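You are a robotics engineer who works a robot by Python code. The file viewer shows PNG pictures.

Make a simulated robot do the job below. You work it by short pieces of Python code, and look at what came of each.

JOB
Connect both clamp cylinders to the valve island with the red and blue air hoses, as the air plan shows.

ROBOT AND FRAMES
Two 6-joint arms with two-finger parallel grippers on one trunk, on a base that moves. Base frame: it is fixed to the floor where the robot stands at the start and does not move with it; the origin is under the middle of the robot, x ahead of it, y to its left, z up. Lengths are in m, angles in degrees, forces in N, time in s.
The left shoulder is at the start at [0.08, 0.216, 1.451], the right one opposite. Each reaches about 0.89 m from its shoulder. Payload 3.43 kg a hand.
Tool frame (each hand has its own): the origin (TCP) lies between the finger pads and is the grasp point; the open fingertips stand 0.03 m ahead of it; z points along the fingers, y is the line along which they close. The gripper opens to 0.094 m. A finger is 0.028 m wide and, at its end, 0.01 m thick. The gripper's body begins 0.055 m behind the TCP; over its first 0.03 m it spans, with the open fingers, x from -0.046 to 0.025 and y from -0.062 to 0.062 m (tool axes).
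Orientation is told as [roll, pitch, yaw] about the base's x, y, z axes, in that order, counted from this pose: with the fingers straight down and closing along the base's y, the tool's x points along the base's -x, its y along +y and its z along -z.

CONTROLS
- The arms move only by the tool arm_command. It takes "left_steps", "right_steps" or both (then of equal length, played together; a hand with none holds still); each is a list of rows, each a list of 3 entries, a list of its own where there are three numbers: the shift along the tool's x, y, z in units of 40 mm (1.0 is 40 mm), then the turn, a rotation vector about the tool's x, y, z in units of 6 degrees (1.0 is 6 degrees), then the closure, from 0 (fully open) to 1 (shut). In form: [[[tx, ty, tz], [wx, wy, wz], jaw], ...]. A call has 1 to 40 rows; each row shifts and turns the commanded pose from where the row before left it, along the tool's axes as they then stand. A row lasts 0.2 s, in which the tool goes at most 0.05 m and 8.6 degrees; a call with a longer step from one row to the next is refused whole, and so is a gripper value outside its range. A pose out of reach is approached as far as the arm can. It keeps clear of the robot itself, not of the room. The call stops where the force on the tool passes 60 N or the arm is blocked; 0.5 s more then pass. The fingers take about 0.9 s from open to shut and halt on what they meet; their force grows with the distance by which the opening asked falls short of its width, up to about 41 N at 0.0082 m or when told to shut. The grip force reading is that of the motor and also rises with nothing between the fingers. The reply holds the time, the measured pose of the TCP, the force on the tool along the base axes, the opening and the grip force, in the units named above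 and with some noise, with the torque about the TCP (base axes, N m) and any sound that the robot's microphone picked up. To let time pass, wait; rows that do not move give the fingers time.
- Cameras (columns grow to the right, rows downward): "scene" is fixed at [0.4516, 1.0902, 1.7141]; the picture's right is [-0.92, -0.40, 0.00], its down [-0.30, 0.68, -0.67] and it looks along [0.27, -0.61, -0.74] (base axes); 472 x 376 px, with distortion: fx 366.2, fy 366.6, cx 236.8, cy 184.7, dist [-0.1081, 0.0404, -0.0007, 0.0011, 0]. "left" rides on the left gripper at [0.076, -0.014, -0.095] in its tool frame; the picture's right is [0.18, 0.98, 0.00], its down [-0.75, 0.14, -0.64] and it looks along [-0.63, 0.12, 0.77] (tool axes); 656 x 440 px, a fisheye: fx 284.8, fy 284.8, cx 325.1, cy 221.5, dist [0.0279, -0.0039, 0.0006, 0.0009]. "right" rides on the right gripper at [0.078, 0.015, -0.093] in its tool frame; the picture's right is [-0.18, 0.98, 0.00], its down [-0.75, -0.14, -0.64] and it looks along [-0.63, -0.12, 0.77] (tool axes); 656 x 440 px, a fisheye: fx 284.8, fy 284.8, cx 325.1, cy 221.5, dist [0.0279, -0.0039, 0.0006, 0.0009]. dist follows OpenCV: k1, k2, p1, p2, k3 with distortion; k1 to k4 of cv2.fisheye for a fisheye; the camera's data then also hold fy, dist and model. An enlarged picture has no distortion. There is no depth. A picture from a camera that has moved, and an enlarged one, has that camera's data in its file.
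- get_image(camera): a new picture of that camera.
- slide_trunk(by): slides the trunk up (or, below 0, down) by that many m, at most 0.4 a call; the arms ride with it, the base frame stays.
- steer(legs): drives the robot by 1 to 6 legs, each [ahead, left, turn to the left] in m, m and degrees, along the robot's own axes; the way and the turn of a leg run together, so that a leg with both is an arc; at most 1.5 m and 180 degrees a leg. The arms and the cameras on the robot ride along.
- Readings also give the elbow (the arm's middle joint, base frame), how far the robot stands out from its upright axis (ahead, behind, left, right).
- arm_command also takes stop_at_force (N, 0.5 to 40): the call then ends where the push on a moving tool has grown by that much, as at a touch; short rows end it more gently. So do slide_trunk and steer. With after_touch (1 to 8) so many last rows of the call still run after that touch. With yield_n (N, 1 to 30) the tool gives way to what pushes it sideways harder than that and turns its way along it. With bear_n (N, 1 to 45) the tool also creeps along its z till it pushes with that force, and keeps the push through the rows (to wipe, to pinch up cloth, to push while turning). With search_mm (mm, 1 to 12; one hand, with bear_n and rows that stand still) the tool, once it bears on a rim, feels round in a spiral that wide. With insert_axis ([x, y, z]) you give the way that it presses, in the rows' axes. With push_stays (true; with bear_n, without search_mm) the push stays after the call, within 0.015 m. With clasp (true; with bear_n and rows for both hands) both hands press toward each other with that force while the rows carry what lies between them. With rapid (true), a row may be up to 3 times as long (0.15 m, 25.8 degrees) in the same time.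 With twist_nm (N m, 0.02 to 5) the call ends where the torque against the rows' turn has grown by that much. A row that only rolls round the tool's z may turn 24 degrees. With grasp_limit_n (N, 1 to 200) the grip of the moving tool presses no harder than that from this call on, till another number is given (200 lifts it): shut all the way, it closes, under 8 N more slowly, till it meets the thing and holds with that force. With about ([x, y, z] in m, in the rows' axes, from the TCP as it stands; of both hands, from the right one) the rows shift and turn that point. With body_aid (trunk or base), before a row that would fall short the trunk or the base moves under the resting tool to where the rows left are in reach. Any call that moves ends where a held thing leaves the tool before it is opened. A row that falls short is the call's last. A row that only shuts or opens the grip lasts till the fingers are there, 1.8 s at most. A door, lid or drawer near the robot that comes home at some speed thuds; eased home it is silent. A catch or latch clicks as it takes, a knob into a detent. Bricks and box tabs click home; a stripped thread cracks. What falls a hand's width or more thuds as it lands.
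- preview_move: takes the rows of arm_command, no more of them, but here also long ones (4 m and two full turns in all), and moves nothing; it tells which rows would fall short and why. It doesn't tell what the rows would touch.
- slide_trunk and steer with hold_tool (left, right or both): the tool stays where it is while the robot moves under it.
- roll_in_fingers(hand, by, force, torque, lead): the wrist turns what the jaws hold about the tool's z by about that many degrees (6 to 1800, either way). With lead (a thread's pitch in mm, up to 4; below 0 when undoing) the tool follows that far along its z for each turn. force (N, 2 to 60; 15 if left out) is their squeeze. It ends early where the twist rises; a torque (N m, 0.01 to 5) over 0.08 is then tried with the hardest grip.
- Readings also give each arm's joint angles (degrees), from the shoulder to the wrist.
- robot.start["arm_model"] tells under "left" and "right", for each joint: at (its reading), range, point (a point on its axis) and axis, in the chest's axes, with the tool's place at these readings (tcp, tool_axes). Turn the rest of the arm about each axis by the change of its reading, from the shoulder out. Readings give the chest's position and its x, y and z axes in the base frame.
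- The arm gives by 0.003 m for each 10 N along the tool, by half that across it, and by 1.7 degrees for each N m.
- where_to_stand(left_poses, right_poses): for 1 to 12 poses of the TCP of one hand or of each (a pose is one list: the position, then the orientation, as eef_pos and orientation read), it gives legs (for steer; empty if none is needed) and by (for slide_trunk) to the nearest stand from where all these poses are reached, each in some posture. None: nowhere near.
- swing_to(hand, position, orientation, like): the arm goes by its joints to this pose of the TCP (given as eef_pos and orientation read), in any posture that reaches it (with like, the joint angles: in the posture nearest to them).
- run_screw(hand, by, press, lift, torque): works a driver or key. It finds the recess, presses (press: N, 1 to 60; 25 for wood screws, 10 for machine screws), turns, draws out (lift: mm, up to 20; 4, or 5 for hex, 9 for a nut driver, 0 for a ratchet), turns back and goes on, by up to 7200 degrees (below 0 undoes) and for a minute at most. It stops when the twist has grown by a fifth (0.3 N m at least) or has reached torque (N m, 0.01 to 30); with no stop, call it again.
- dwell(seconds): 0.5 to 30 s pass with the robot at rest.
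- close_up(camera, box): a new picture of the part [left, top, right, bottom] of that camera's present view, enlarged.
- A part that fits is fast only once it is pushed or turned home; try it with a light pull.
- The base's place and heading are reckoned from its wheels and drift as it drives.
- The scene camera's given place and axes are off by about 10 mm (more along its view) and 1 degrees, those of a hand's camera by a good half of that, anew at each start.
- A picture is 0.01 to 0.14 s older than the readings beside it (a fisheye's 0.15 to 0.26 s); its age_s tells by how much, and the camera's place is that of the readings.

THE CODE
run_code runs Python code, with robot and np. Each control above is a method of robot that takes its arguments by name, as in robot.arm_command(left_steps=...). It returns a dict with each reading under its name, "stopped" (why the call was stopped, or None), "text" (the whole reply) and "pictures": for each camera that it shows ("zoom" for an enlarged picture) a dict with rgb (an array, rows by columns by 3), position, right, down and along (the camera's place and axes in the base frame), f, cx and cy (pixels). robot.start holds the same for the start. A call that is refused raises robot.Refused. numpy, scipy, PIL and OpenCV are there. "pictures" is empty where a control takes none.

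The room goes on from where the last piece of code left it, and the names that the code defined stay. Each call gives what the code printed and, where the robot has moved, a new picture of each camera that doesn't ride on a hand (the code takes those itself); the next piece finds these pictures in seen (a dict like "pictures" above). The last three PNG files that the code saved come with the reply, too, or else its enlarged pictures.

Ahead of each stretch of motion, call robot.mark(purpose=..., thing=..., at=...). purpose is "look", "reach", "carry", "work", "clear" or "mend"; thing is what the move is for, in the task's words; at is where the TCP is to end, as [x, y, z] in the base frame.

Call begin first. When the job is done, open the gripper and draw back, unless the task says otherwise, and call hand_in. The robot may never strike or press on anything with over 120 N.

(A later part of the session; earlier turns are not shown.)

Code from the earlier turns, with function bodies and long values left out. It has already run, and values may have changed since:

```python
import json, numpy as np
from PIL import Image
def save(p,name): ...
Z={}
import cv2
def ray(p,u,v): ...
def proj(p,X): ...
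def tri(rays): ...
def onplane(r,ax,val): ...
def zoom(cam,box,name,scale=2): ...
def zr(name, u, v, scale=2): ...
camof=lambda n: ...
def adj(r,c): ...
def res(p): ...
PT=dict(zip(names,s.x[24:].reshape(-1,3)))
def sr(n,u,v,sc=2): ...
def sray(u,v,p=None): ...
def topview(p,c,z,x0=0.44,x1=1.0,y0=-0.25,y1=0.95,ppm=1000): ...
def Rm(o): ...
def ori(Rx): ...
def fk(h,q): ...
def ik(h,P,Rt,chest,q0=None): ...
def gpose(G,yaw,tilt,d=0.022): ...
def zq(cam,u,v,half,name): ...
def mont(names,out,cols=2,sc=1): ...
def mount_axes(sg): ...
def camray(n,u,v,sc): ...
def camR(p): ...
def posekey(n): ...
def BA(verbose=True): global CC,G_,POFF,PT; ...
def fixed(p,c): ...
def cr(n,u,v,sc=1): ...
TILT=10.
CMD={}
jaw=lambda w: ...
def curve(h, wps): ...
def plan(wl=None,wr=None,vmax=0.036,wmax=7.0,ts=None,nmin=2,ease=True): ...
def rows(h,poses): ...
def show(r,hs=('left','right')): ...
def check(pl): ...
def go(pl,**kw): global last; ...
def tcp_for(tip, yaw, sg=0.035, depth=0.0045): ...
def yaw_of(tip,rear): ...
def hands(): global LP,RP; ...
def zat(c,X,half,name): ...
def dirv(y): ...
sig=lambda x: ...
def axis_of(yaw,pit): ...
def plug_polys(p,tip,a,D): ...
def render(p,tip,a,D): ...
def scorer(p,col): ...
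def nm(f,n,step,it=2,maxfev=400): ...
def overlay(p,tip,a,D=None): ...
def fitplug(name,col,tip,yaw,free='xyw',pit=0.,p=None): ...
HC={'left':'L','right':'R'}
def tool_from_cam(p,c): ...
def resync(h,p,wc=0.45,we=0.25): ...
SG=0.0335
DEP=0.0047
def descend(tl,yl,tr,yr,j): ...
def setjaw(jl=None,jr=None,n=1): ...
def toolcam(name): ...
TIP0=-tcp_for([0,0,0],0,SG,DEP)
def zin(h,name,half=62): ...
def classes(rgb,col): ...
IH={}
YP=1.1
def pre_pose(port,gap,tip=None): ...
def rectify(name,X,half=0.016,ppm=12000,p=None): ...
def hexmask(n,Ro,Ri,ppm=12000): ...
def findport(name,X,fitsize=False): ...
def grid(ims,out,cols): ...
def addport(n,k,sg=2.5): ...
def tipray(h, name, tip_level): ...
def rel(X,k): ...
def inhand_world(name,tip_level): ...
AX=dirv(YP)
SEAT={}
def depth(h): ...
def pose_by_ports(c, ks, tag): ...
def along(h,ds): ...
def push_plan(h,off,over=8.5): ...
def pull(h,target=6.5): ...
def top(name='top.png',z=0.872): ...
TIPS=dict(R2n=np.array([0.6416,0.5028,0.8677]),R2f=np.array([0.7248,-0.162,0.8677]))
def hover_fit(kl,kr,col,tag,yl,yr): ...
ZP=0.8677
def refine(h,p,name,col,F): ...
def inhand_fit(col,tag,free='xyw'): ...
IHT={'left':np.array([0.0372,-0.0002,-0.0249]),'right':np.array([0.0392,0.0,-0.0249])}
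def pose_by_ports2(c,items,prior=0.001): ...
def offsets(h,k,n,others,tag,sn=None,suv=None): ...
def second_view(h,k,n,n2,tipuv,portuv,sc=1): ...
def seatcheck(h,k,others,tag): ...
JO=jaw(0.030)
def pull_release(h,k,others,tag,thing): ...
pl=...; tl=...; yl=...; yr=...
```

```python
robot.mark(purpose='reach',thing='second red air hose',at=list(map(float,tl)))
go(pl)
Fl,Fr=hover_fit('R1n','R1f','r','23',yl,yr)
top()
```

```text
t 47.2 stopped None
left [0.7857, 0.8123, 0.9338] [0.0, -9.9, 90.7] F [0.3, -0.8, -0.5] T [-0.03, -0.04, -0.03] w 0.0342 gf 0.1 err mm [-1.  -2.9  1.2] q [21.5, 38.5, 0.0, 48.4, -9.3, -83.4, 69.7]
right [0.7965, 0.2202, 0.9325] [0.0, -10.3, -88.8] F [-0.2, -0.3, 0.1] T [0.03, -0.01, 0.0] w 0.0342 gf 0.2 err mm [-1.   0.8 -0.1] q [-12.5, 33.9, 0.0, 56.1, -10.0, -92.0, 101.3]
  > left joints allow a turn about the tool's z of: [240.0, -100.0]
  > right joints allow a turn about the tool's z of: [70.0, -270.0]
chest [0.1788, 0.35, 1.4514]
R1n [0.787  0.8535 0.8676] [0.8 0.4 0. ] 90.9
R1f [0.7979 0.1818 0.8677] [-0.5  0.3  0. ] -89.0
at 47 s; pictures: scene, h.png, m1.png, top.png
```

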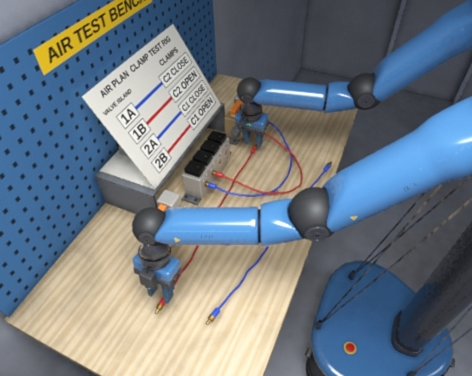

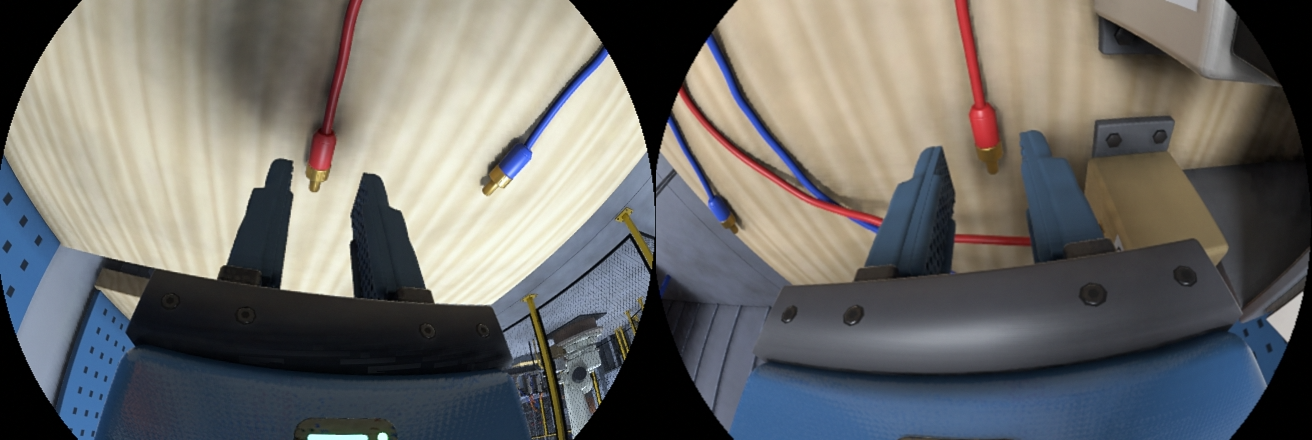

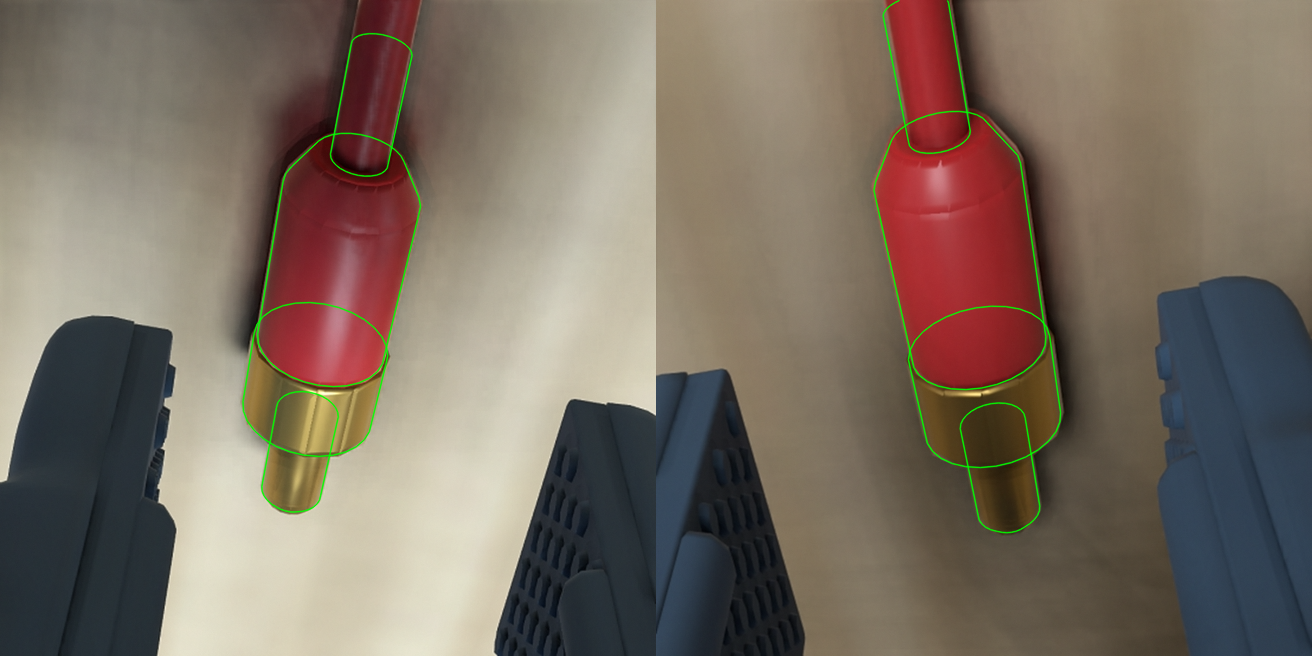

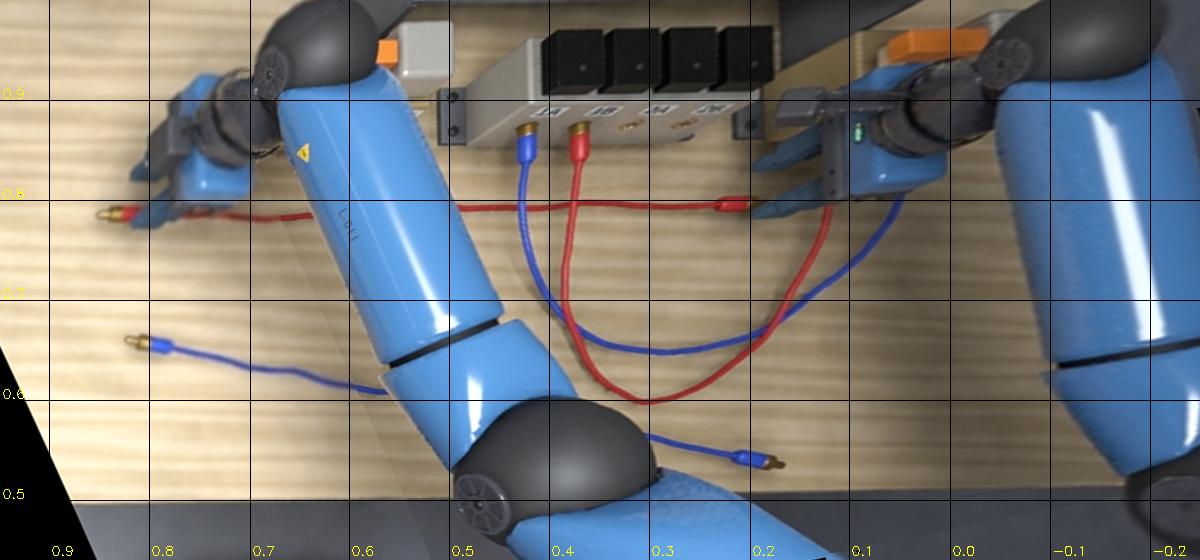

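```python
tl,yl=refine('left',LP,'l_23','r',Fl); tr,yr=refine('right',RP,'r_23','r',Fr)
robot.mark(purpose='reach',thing='second red air hose',at=list(map(float,tl)))
r=go(descend(tl,yl,tr,yr,jaw(0.03)))
inhand_fit('r','24')
ok=all(abs(IH[h]['tip'][1])<0.004 and abs(IH[h]['tip'][0]-TIP0[0])<0.003 and r[h+'_ft_force'][2]<4 for h in IH); print(ok)
if ok:
    go(setjaw(1,1)); inhand_fit('r','25')
```

```text
left cam-cmd [-1.4 -1.9  1.4] eef-cmd [-1.  -2.9  1.2] ori cam [ 5.000e-02 -9.860e+00  9.063e+01] cmd [  0.  -10.   90.7]
left [0.7876 0.8534 0.8677] 91.0
right cam-cmd [-1.   1.9  0.1] eef-cmd [-1.   0.8 -0.1] ori cam [  0.   -10.12 -88.88] cmd [  0.   -10.   -88.64]
right [0.7984 0.1808 0.8677] -89.0
t 48.6 stopped None
left [0.7891, 0.8156, 0.8918] [0.0, -9.9, 90.7] F [0.1, 0.1, 0.0] T [0.03, -0.03, -0.05] w 0.0303 gf 0.0 err mm [ 0.8  0.  -0.8] q [21.6, 43.5, 0.0, 31.4, -9.8, -71.5, 71.6]
right [0.7971, 0.2192, 0.8921] [-0.1, -10.2, -89.2] F [-0.7, -0.5, 0.9] T [-0.04, 0.05, 0.01] w 0.0301 gf 0.1 err mm [-0.6  0.5 -0.5] q [-12.2, 36.1, 0.0, 45.0, -10.1, -83.3, 103.1]
  > left joints allow a turn about the tool's z of: [240.0, -100.0]
  > right joints allow a turn about the tool's z of: [70.0, -270.0]
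chest [0.179, 0.3501, 1.4514]
l_24 [ 0.0367  0.0017 -0.0249] 0.8 -38663
r_24 [ 0.037  -0.0001 -0.0249] 0.5 -60091
True
t 49.6 stopped None
left [0.7891, 0.8157, 0.8916] [0.0, -9.9, 91.2] F [-0.3, -0.1, 0.1] T [0.0, 0.01, 0.01] w 0.0145 gf 40.7 err mm [ 0.8  0.1 -1. ] q [21.6, 43.8, 0.0, 30.8, -9.8, -71.3, 72.1]
right [0.7974, 0.2194, 0.8922] [0.0, -10.3, -89.2] F [0.0, 0.2, 2.2] T [-0.08, 0.02, 0.0] w 0.0142 gf 41.3 err mm [-0.3  0.7 -0.4] q [-12.2, 36.1, 0.0, 44.9, -10.1, -83.2, 103.1]
  > left joints allow a turn about the tool's z of: [240.0, -100.0]
  > right joints allow a turn about the tool's z of: [70.0, -270.0]
chest [0.1789, 0.3501, 1.4514]
l_25 [ 0.0372 -0.0008 -0.0249] -1.3 -29713
r_25 [ 0.0372  0.0006 -0.0249] 1.3 -47240
at 50 s; pictures: scene, h.png, m1.png
```

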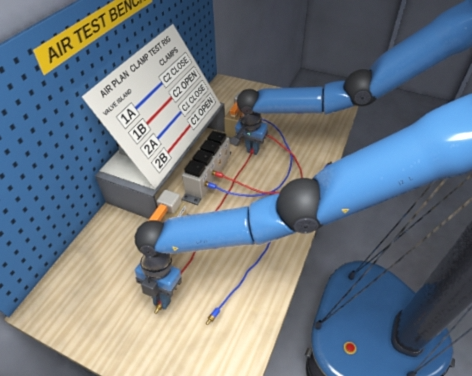

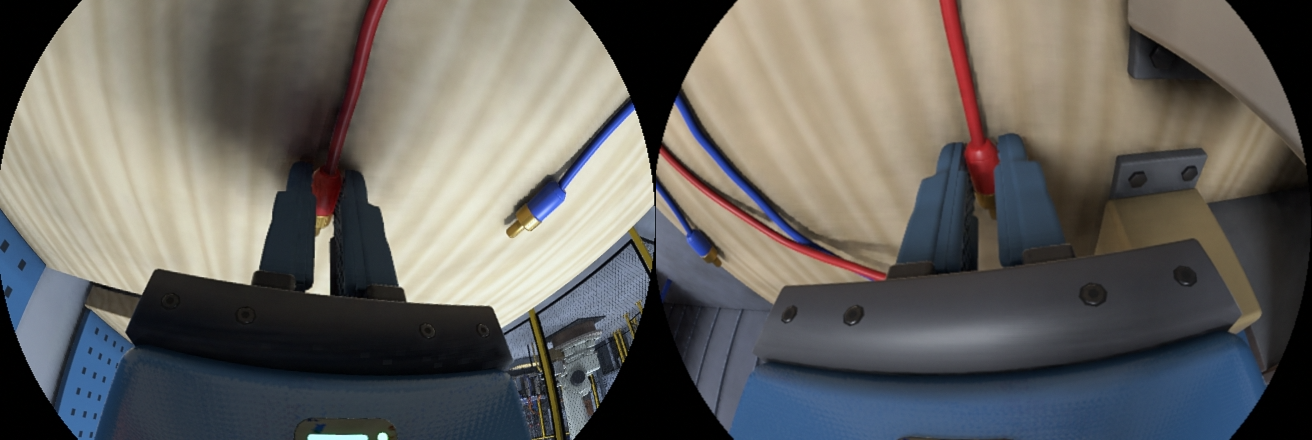

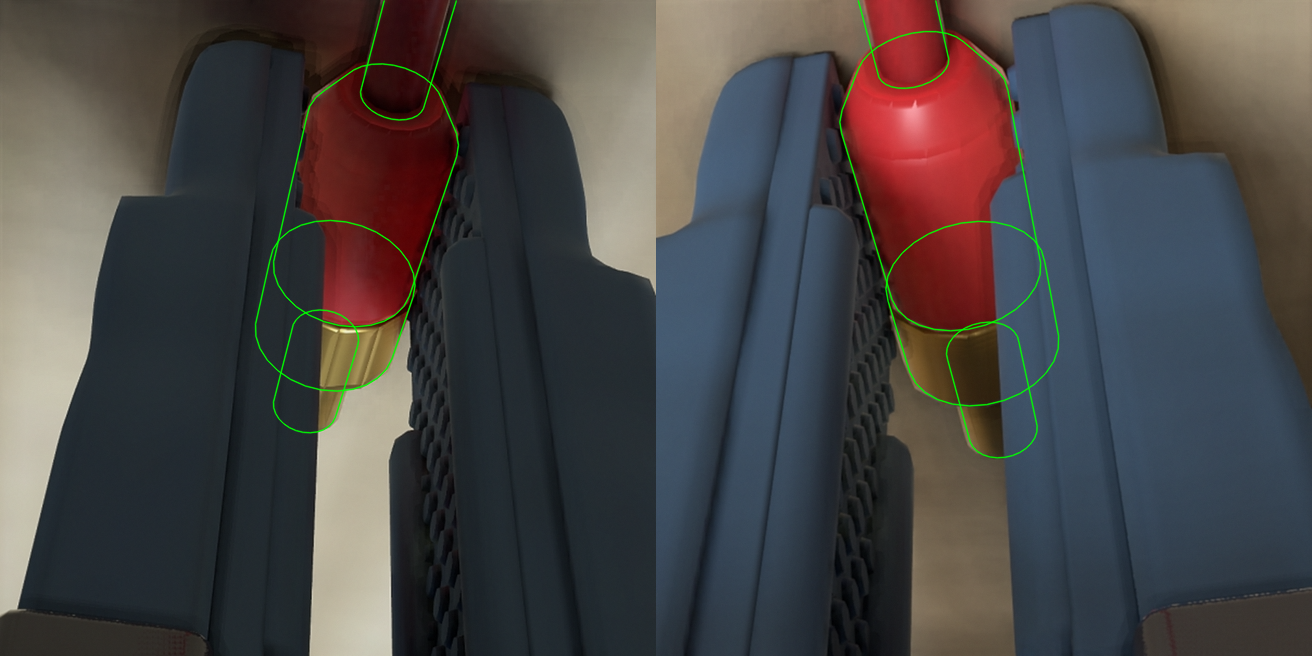

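```python
IHT={'left':np.array([0.0370,-0.0003,-0.0249]),'right':np.array([0.0373,0.0003,-0.0247])}
pL=pre_pose('C1O',0.012,IHT['left'])-[0,0,0.0006]; pR=pre_pose('2B',0.012,IHT['right']); print(pL,pR)
resync('left',LP,0.2,0.2);resync('right',RP,0.2,0.2)
cl,cr_=CMD['left'][0],CMD['right'][0]
wl=[(cl+[-0.003,-0.005,0.014],[0,-TILT,yl-7],1),([0.772,0.762,0.921],[0,-TILT,48],1),([0.783,0.678,0.932],[0,-TILT,10],1),(pL,[0,-TILT,YP],1)]
wr=[(cr_+[-0.003,0.003,0.010],[0,-TILT,yr+7],1),([0.784,0.25,0.91],[0,-TILT,-47],1),([0.791,0.296,0.927],[0,-TILT,-8],1),(pR,[0,-TILT,YP],1)]
pl=plan(wl,wr,vmax=0.026,wmax=6.3); check(pl)
robot.mark(purpose='carry',thing='second red air hose',at=list(map(float,pL)))
go(pl)
hands(); zin('left','l_26a');zin('right','r_26a')
offL,i1=offsets('left','C1O','l_26a',['C1C'],'26'); offR,i2=offsets('right','2B','r_26a',['2A'],'26')
a=overlay(toolcam('l_26a'),IHT['left'],np.array([1.,0,0])); b=overlay(toolcam('r_26a'),IHT['right'],np.array([1.,0,0]))
Image.fromarray(np.vstack([np.hstack([a,b]),cv2.resize(np.hstack(i1+i2),(1312,328))])).save('m1.png')
zat('S',PT['C1O']-[0.012,0,0],12,'s_26a'); zat('S',PT['2B']-[0.012,0,0],12,'s_26b'); mont(['s_26a','s_26b'],'m2.png',sc=2)
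```

```text
[0.80057769 0.66511625 0.9342793 ] [0.80749788 0.3026233  0.93479229]
left cam-cmd [0.6 0.9 0.4] eef-cmd [ 0.8  0.1 -1. ] ori cam [ 0.   -9.87 91.2 ] cmd [  0. -10.  91.]
right cam-cmd [-0.  -0.2  0.3] eef-cmd [-0.3  0.7 -0.4] ori cam [ 7.000e-02 -1.016e+01 -8.918e+01] cmd [ -0.   -10.   -88.98]
left 16 min [ 11.  24.   0.  38.  -9. -86. -10.   0.] max [ 22.  41.   0.  72.   2. -75.  68.   0.]
right 16 min [-18.  27.   0.  49. -10. -86.  17.   0.] max [-12.  35.   0.  65.  -3. -83.  99.   0.]
every row is in reach
t 54.0 stopped None
left [0.7994, 0.6649, 0.9344] [-0.1, -10.0, 1.0] F [-0.1, 1.1, 0.4] T [-0.02, 0.01, 0.03] w 0.0145 gf 40.8 err mm [-1.2 -0.2  0.1] q [10.6, 26.9, 0.0, 68.3, 1.8, -85.4, -10.0]
right [0.8091, 0.3019, 0.9356] [0.0, -10.1, 0.7] F [1.1, 1.0, -0.3] T [-0.03, 0.01, -0.01] w 0.0142 gf 41.5 err mm [ 1.6 -0.7  0.8] q [-17.6, 31.2, 0.0, 61.4, -3.0, -82.9, 17.2]
  > left joints allow a turn about the tool's z of: [160.0, -180.0]
  > right joints allow a turn about the tool's z of: [150.0, -190.0]
chest [0.1789, 0.35, 1.4514]
C1O -0.11 [ 0.   -0.42  0.58]
C1C -0.09 [-0.    0.08  0.58]
left shift [-0.8  0.2 -0. ] tip rel port [-13.89  -0.09   0.68]
2B 0.24 [ 0.   -0.67  1.58]
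2A 0.57 [-0.   -1.    1.83]
right shift [-0.8  0.7 -1. ] tip rel port [-12.22  -1.36   1.01]
at 54 s; pictures: scene, h.png, m1.png, m2.png
```

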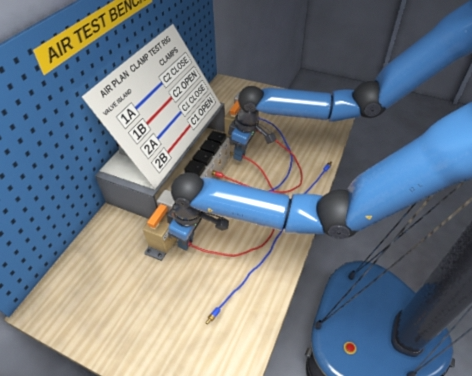

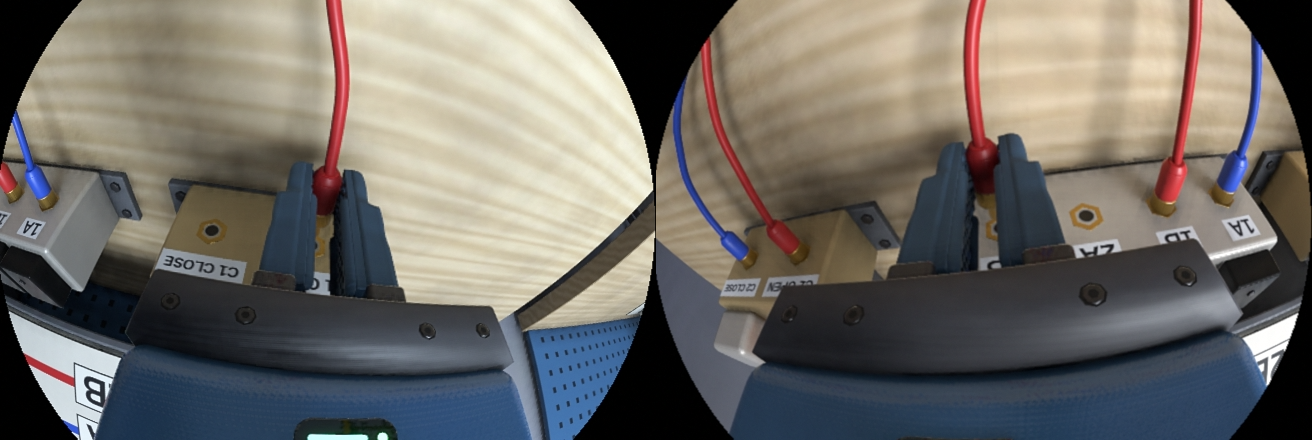

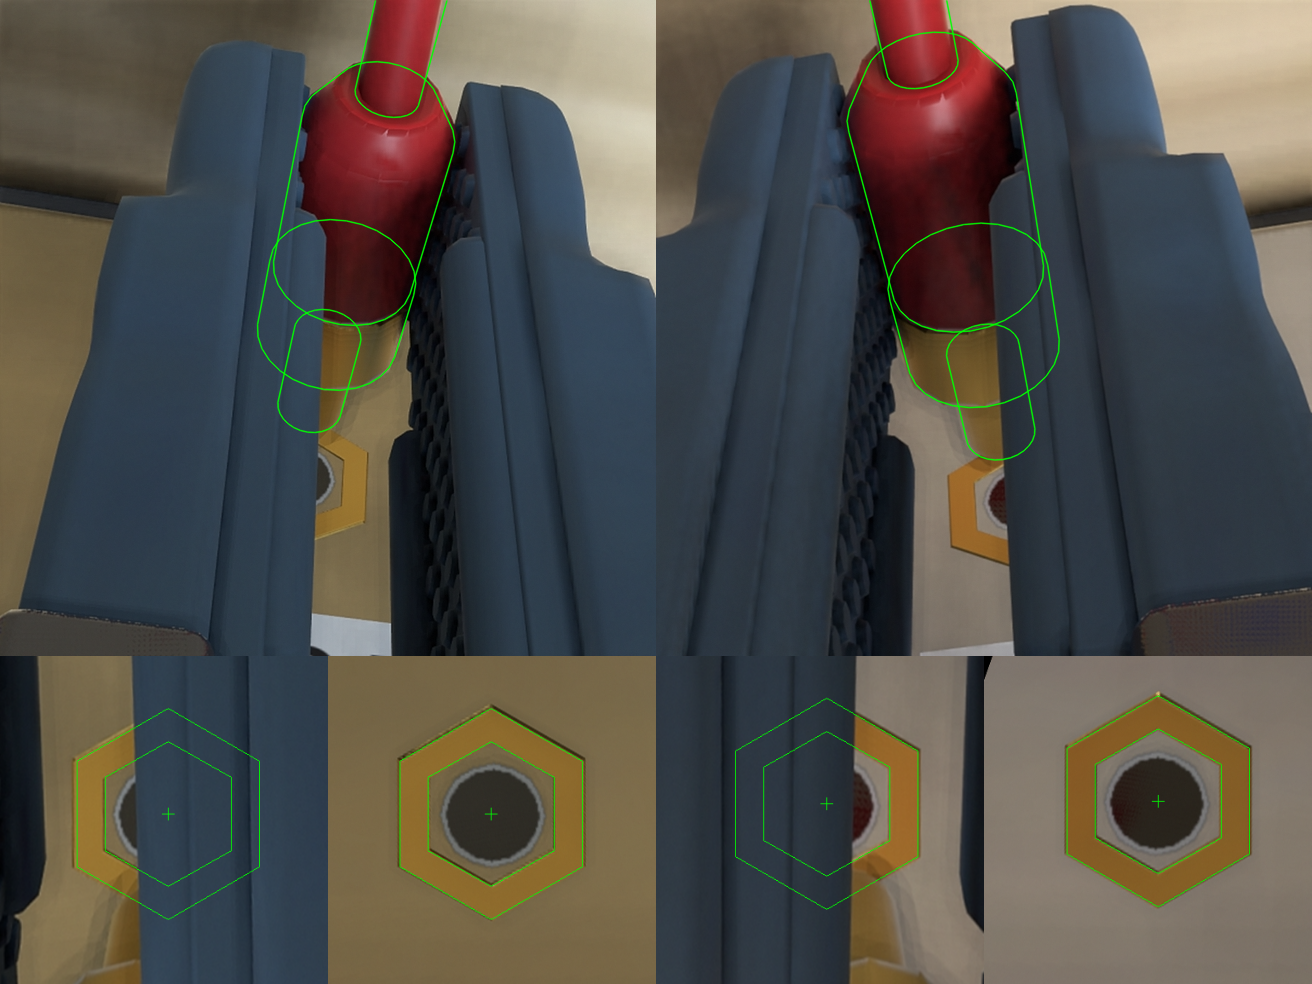

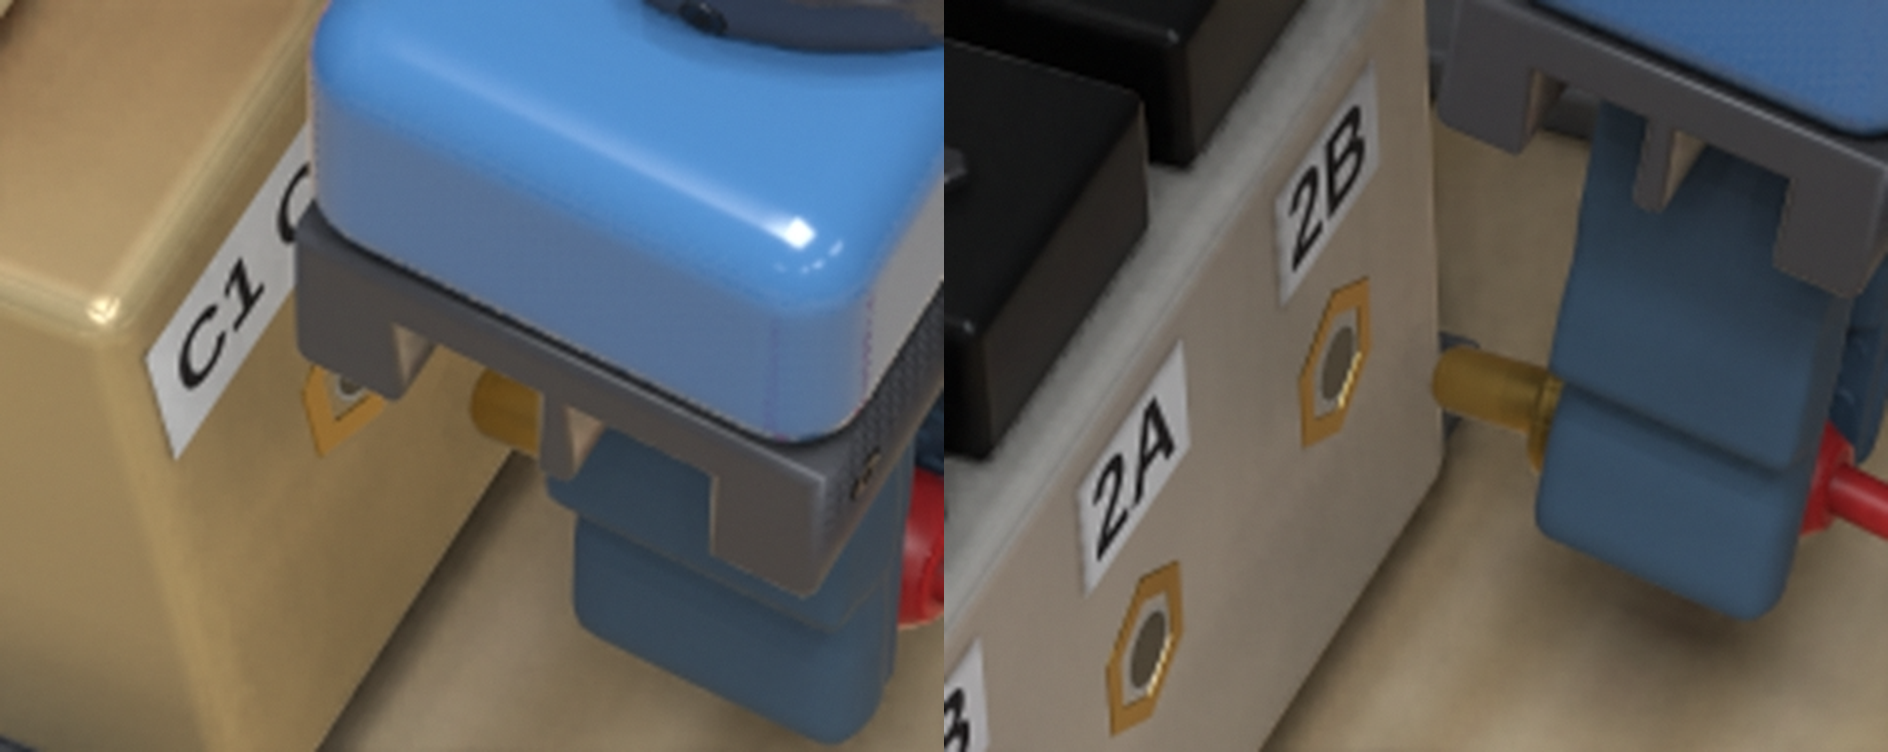

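```python
second_view('right','2B','r_26a','s_26b',(1444-944,376),(1339-944,362),2)
pu=(proj(fixed(Z['s_26a'],'S'),PT['C1O'])+0.5)*2-0.5; print(pu)
second_view('left','C1O','l_26a','s_26a',(486,400),tuple(pu),2)
pl=push_plan('left',[-13.6,-0.1,0.4])
robot.mark(purpose='work',thing='red air hose into clamp port C1 OPEN',at=list(map(float,SEAT['left'])))
r=go(pl,stop_at_force=26); depth('left')
seatcheck('left','C1O',['C1C'],'27'); mont(['l_27a','l_27b'],'m1.png')
```

```text
2B 0.24 [ 0.   -0.67  1.58]
right two views [-12.34  -1.29   1.19] [0.0001 0.0001]
[363.03765113 342.6054508 ]
C1O -0.11 [ 0.   -0.42  0.58]
left two views [-12.91   0.39  -0.51] [0.0005 0.0005]
t 56.6 stopped None
left [0.8274, 0.6655, 0.9346] [-0.3, -8.9, 1.0] F [-18.9, -1.8, 4.0] T [-0.02, 0.23, 0.0] w 0.0145 gf 40.8 err mm [-9.3 -0.4  0.7] q [10.1, 34.1, 0.0, 56.1, 1.7, -81.5, -9.6]
right [0.8045, 0.3008, 0.9376] [0.0, -10.4, 0.8] F [0.6, 0.1, -0.6] T [0.02, 0.01, 0.0] w 0.0142 gf 40.4 err mm [-3.  -1.8  2.8] q [-17.6, 31.2, 0.0, 61.3, -3.0, -82.9, 17.2]
  > left joints allow a turn about the tool's z of: [160.0, -180.0]
  > heard: snap
chest [0.172, 0.3504, 1.4508]
left rel seat mm [-0.8 -0.2  0.7]
C1C -0.04 [-0.    0.08  0.17]
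tip rel port [14.09 -0.5  -0.4 ]
at 57 s; pictures: scene, h.png, m1.png
```

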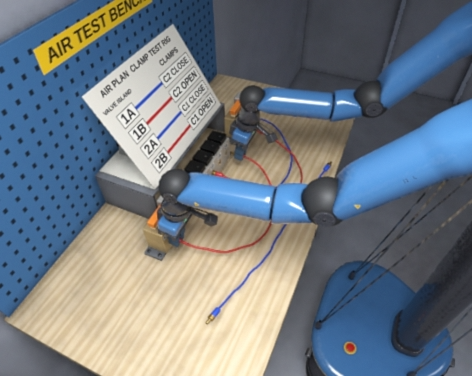

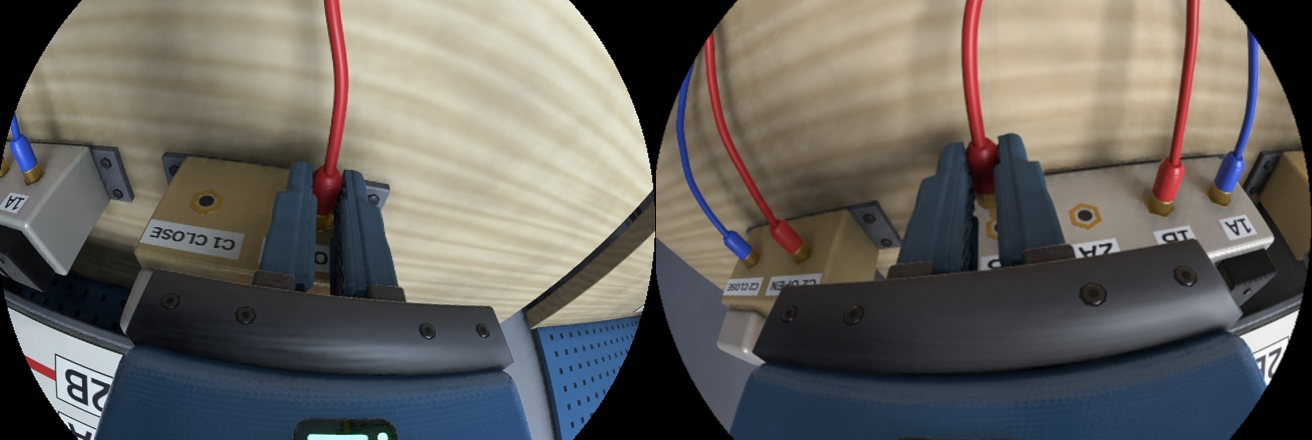

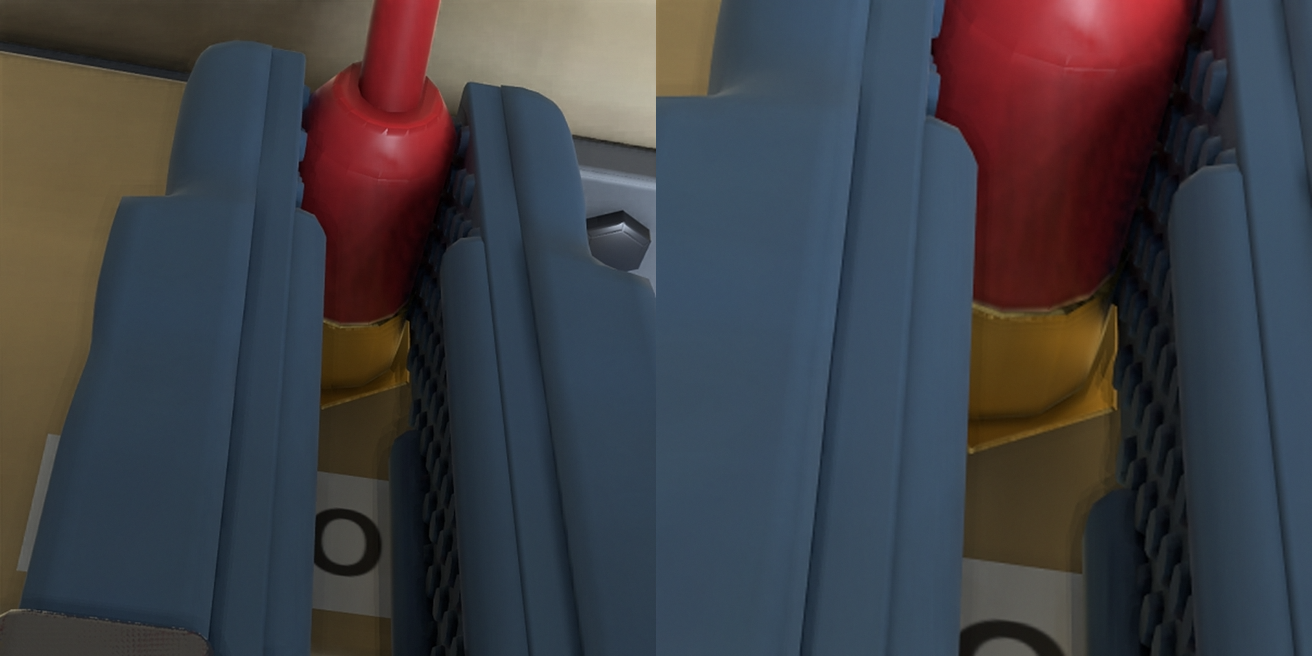

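```python
if pull_release('left','C1O',['C1C'],'28','red air hose at clamp port C1 OPEN'):
    hands(); zin('right','r_29a'); zin('left','l_29a'); offR,_=offsets('right','2B','r_29a',['2A'],'29')
    off=[-12.4,(offR[1]-1.3)/2,(offR[2]+1.1)/2]; print(off)
    if abs(offR[1]+1.3)<1 and abs(offR[2]-1.1)<1.3:
        pl=push_plan('right',off)
        robot.mark(purpose='work',thing='red air hose into valve port 2B',at=list(map(float,SEAT['right'])))
        r=go(pl,stop_at_force=26); depth('right'); seatcheck('right','2B',['2A'],'30'); mont(['l_28b','l_29a','r_30a','r_30b'],'m1.png')
```

```text
t 57.6 stopped None
left [0.8255, 0.6649, 0.9343] [0.0, -10.3, 0.9] F [7.0, 0.1, -1.4] T [0.0, -0.11, 0.03] w 0.0145 gf 41.0 err mm [ 3.  -0.7  0.4] q [10.2, 31.7, 0.0, 60.3, 1.8, -81.9, -9.7]
right [0.8093, 0.3008, 0.9347] [-0.1, -10.0, 0.7] F [-0.4, -0.5, -0.1] T [0.03, -0.01, -0.02] w 0.0142 gf 41.0 err mm [ 1.8 -1.8 -0.1] q [-17.6, 31.2, 0.0, 61.4, -3.0, -82.9, 17.2]
  > left joints allow a turn about the tool's z of: [160.0, -180.0]
chest [0.1797, 0.3506, 1.4521]
left rel seat mm [-2.7 -0.8  0.4]
C1C -0.07 [-0.    0.58 -0.08]
tip rel port [13.94 -0.45 -0.11]
holds True 7.0
t 58.7 stopped None
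left [0.8262, 0.6664, 0.9336] [-0.3, -9.8, 1.1] F [-0.2, 0.0, 0.1] T [0.03, 0.0, 0.01] w 0.0302 gf 0.0 err mm [ 1.2  0.7 -0.3] q [10.4, 32.0, 0.0, 59.7, 2.0, -82.0, -9.8]
right [0.8074, 0.3004, 0.9352] [0.0, -10.1, 0.8] F [-0.6, -0.5, -0.3] T [-0.01, -0.03, -0.02] w 0.0142 gf 41.1 err mm [-0.1 -2.2  0.4] q [-17.6, 31.2, 0.0, 61.4, -3.0, -82.9, 17.2]
  > left joints allow a turn about the tool's z of: [160.0, -180.0]
chest [0.1793, 0.3501, 1.4514]
2B 0.21 [-0.    0.67  1.83]
2A 0.56 [-0.    0.08  1.92]
right shift [-1.2 -0.5 -0.9] tip rel port [-11.81  -1.02   1.17]
[-12.4, np.float64(-1.1600000000000001), np.float64(1.135)]
t 61.2 stopped None
left [0.8213, 0.6666, 0.9355] [-0.3, -10.0, 1.0] F [0.4, 0.5, -0.4] T [0.01, 0.0, 0.03] w 0.0302 gf 0.1 err mm [-3.7  0.9  1.6] q [10.4, 32.0, 0.0, 59.7, 2.0, -82.0, -9.8]
right [0.8342, 0.3037, 0.9341] [-0.1, -9.2, 0.8] F [-17.5, -1.5, 3.6] T [-0.04, 0.16, -0.04] w 0.0142 gf 41.1 err mm [-8.2 -0.8  0.4] q [-16.8, 38.9, 0.0, 47.3, -2.7, -77.6, 16.7]
  > right joints allow a turn about the tool's z of: [150.0, -180.0]
  > heard: snap
chest [0.174, 0.3508, 1.4508]
right rel seat mm [ 0.3 -0.6  0.4]
2A 0.52 [-0.    0.17  1.33]
tip rel port [13.7  -0.04  0.1 ]
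at 61 s; pictures: scene, h.png, m1.png
```

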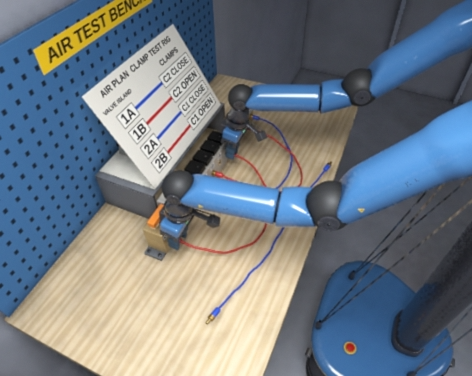

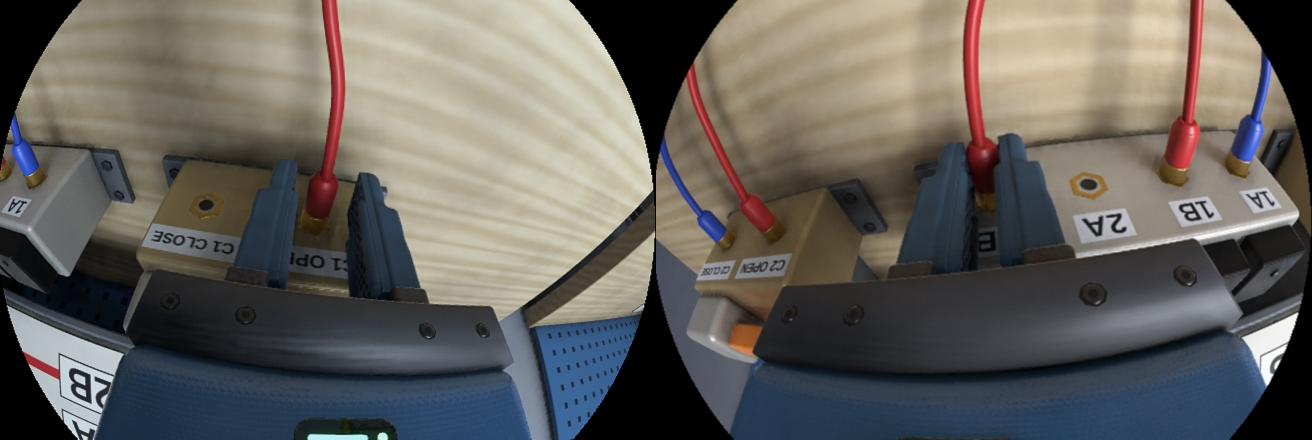

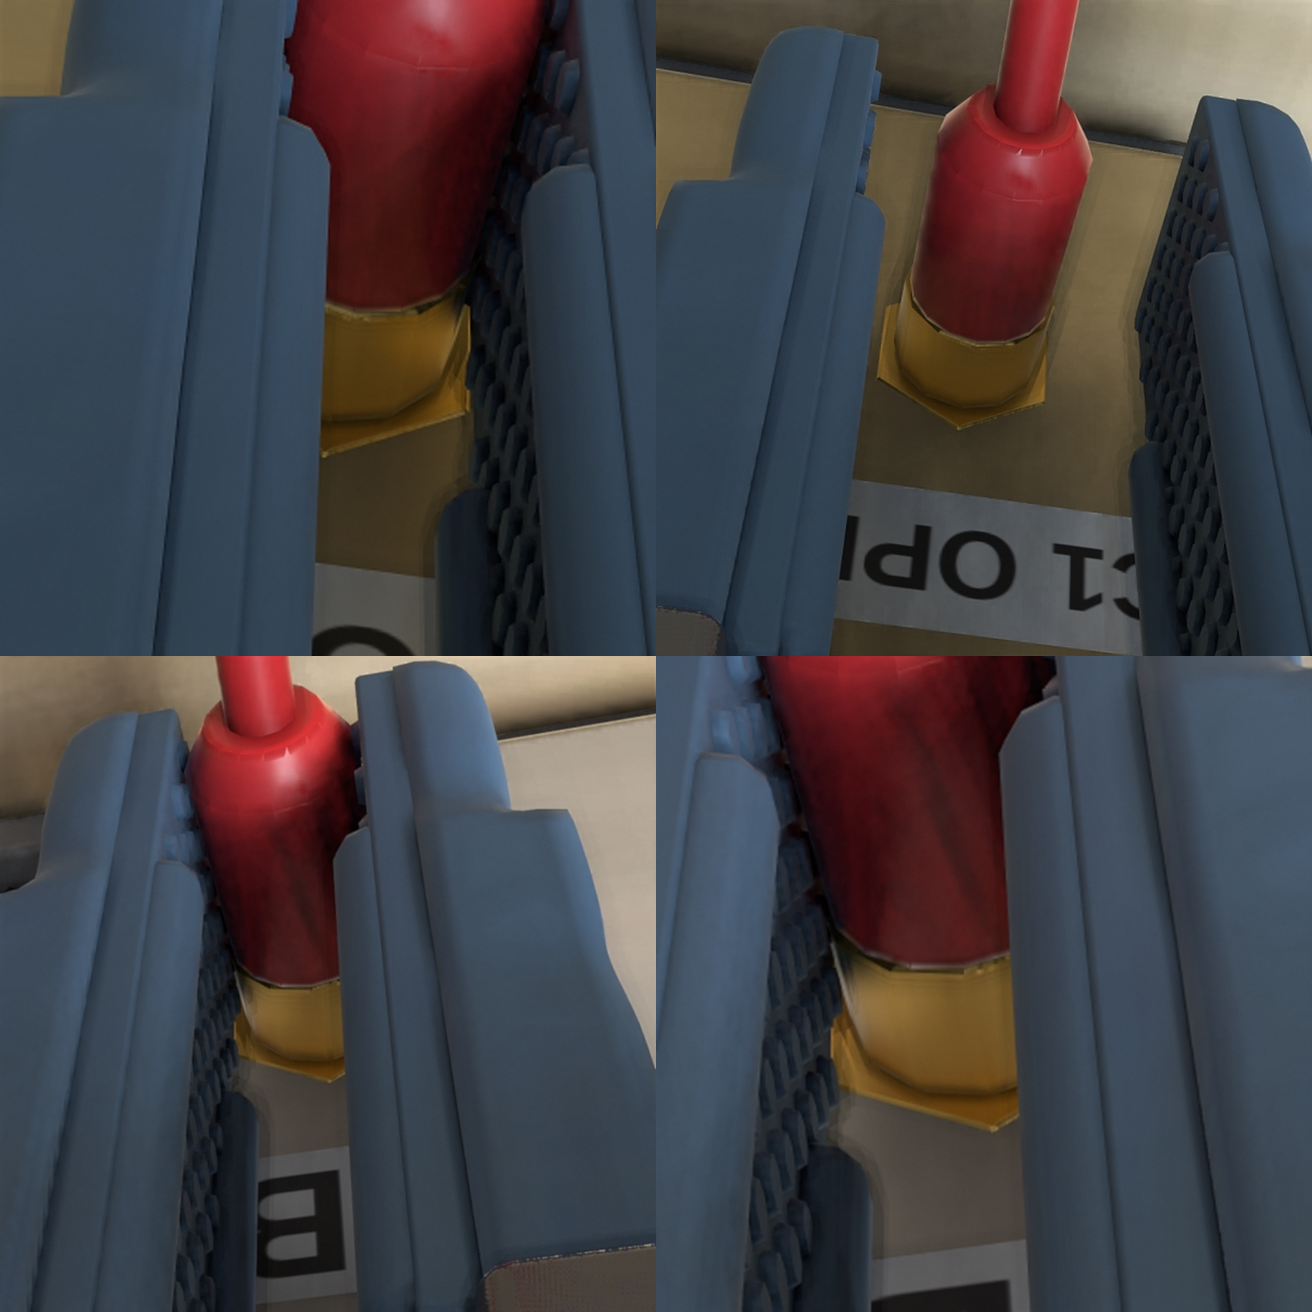

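```python
if pull_release('right','2B',['2A'],'31','red air hose at valve port 2B'):
    hands(); zin('right','r_32a')
    zat('S',PT['B1f']-0.024*dirv(-99.4),14,'s_32a'); F=fitplug('s_32a','b',PT['B1f'],-99.4); print(F['tip'],F['yaw'],PT['B1f'])
    zat('S',PT['B1n']-0.024*dirv(80),14,'s_32b'); F2=fitplug('s_32b','b',PT['B1n'],80); print(F2['tip'],F2['yaw'],PT['B1n'])
    Image.fromarray(np.hstack([cv2.resize(Z['r_32a']['rgb'],(376,376)),F['im'],F2['im']])).save('m2.png')
    top()
```

```text
t 62.2 stopped None
left [0.8264, 0.6667, 0.9327] [-0.3, -9.8, 1.1] F [-1.2, -0.6, 0.2] T [0.01, 0.01, 0.01] w 0.0302 gf 0.1 err mm [ 1.4  1.  -1.2] q [10.4, 32.0, 0.0, 59.7, 2.0, -82.0, -9.8]
right [0.8334, 0.3027, 0.9338] [0.1, -10.3, 0.8] F [5.5, 0.8, 0.1] T [0.02, -0.09, -0.02] w 0.0142 gf 40.8 err mm [ 4.4 -1.5  0.1] q [-17.0, 36.4, 0.0, 52.1, -2.9, -78.6, 16.9]
  > right joints allow a turn about the tool's z of: [150.0, -180.0]
chest [0.1804, 0.3503, 1.4503]
right rel seat mm [-0.5 -1.6  0.1]
2A 0.48 [-0.   -0.92  1.75]
tip rel port [14.87  0.37 -0.83]
holds True 5.5
t 63.0 stopped None
left [0.8254, 0.6663, 0.9343] [-0.3, -9.9, 1.1] F [0.1, 0.2, 0.1] T [0.01, 0.01, 0.02] w 0.0302 gf 0.0 err mm [0.4 0.6 0.4] q [10.4, 32.0, 0.0, 59.7, 2.0, -82.0, -9.8]
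right [0.8336, 0.3033, 0.933] [-0.2, -10.0, 0.8] F [-0.8, -0.4, 0.2] T [-0.04, 0.02, 0.01] w 0.0303 gf 0.0 err mm [ 2.1 -0.9 -0.7] q [-17.1, 37.0, 0.0, 51.0, -3.0, -78.5, 17.0]
  > right joints allow a turn about the tool's z of: [150.0, -180.0]
chest [0.1794, 0.3512, 1.4518]
[0.53460094 0.16339091 0.86751676] -102.27853279753832 [0.54630569 0.16125983 0.86751676]
[0.66246465 0.82299667 0.86767042] 77.3903222225446 [0.66058564 0.82418995 0.86767042]
at 63 s; pictures: scene, h.png, m2.png, top.png
```

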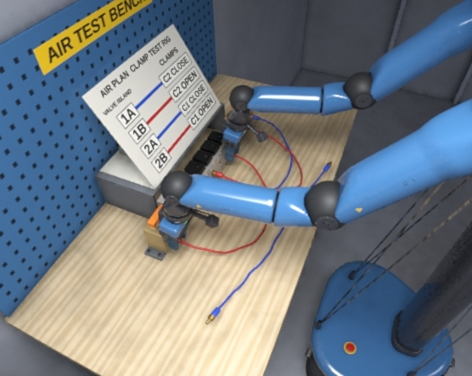

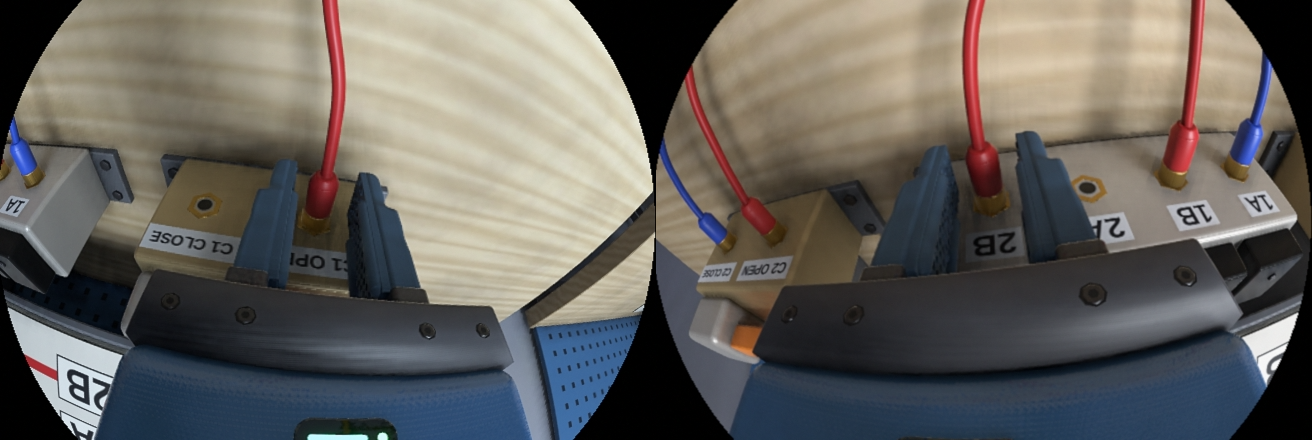

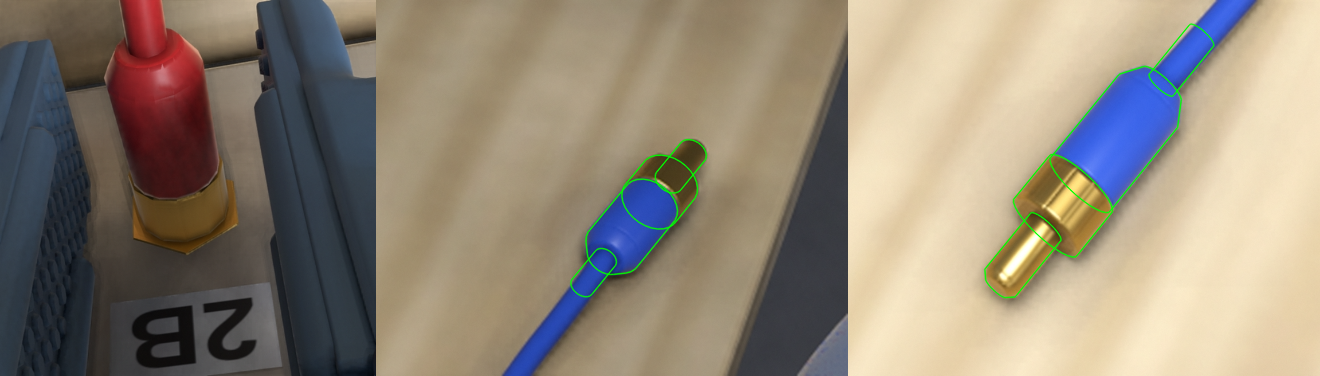

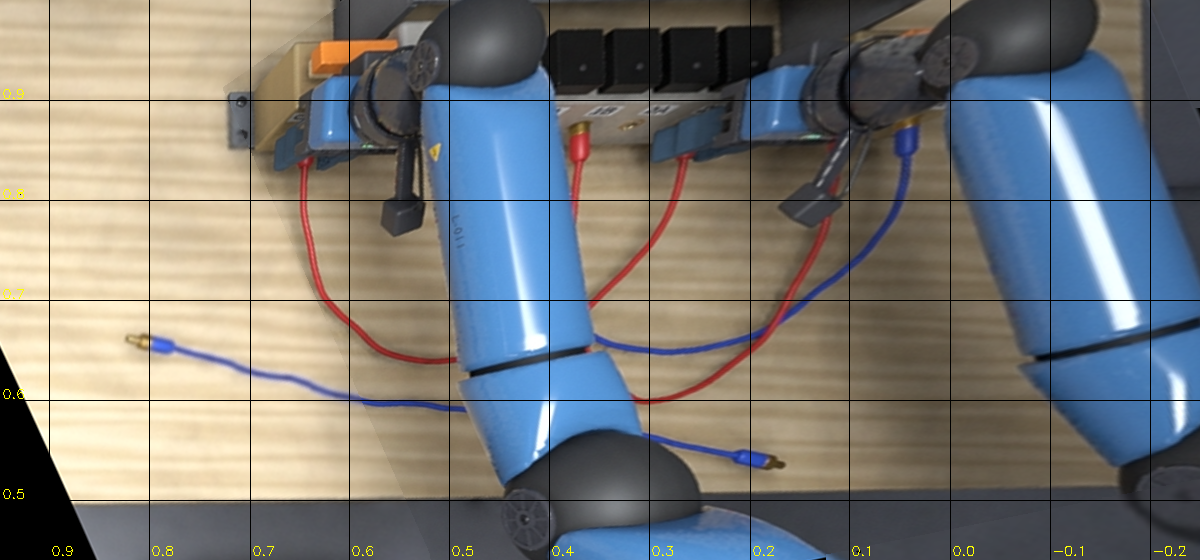

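```python
TIPS.update(B1f=F['tip']*[1,1,0]+[0,0,ZP],B1n=F2['tip']*[1,1,0]+[0,0,ZP]); yl,yr=77.4,-102.3
tl=tcp_for(TIPS['B1n'],yl,SG,DEP)+[0,0,0.032]; tr=tcp_for(TIPS['B1f'],yr,SG,DEP)+[0,0,0.032]; print(tl,tr)
cl,cr_=CMD['left'][0],CMD['right'][0]; J0=jaw(0.034)
wl=[(cl+[-0.008,0,0.032],[0,-TILT,YP],JO),([0.775,0.70,0.975],[0,-TILT,22],JO),([0.675,0.775,0.948],[0,-TILT,66],J0),(tl,[0,-TILT,yl],J0)]
wr=[(cr_+[-0.008,0,0.032],[0,-TILT,YP],JO),([0.755,0.28,0.972],[0,-TILT,-28],JO),([0.59,0.215,0.938],[0,-TILT,-86],J0),(tr,[0,-TILT,yr],J0)]
pl=plan(wl,wr,vmax=0.036,wmax=7.2); check(pl)
for a,b in zip(pl['left'],pl['right']): print(a[0].round(3),ori(a[1])[2].round(),b[0].round(3),ori(b[1])[2].round(),np.linalg.norm(a[0]-b[0]).round(3))
```

```text
[0.65419849 0.78601597 0.92461564] [0.54267336 0.20041439 0.92461564]
left 17 min [ 10.  12.   0.  65.  -8. -97.  -9.   0.] max [ 25.  31.   0.  90.   2. -86.  51.   0.]
right 17 min [ -19.   -8.    0.   57.  -10. -109.   16.    0.] max [-17.  35.   0. 111.  -3. -83. 119.   0.]
every row is in reach
[0.821 0.666 0.953] 1.0 [0.828 0.304 0.953] 1.0 0.362
[0.806 0.67  0.971] 4.0 [0.809 0.301 0.969] -3.0 0.369
[0.797 0.678 0.973] 9.0 [0.793 0.296 0.971] -10.0 0.383
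[0.789 0.687 0.974] 14.0 [0.779 0.29  0.972] -17.0 0.397
[0.781 0.695 0.975] 19.0 [0.765 0.284 0.972] -24.0 0.412
[0.77  0.704 0.975] 24.0 [0.747 0.277 0.972] -31.0 0.427
[0.758 0.713 0.974] 30.0 [0.729 0.27  0.97 ] -38.0 0.444
[0.746 0.723 0.972] 35.0 [0.709 0.262 0.967] -45.0 0.463
[0.733 0.733 0.969] 40.0 [0.689 0.254 0.963] -52.0 0.482
[0.72  0.743 0.966] 46.0 [0.668 0.245 0.959] -59.0 0.501
[0.707 0.753 0.962] 51.0 [0.648 0.237 0.953] -66.0 0.52
[0.695 0.762 0.957] 57.0 [0.627 0.228 0.948] -73.0 0.538
[0.683 0.77  0.952] 62.0 [0.606 0.221 0.942] -80.0 0.555
[0.673 0.776 0.947] 67.0 [0.586 0.214 0.937] -87.0 0.569
[0.664 0.781 0.937] 72.0 [0.565 0.207 0.931] -95.0 0.583
[0.657 0.785 0.929] 76.0 [0.55  0.203 0.927] -100.0 0.592
[0.654 0.786 0.925] 77.0 [0.543 0.2   0.925] -102.0 0.596
at 63 s; pictures: scene
```

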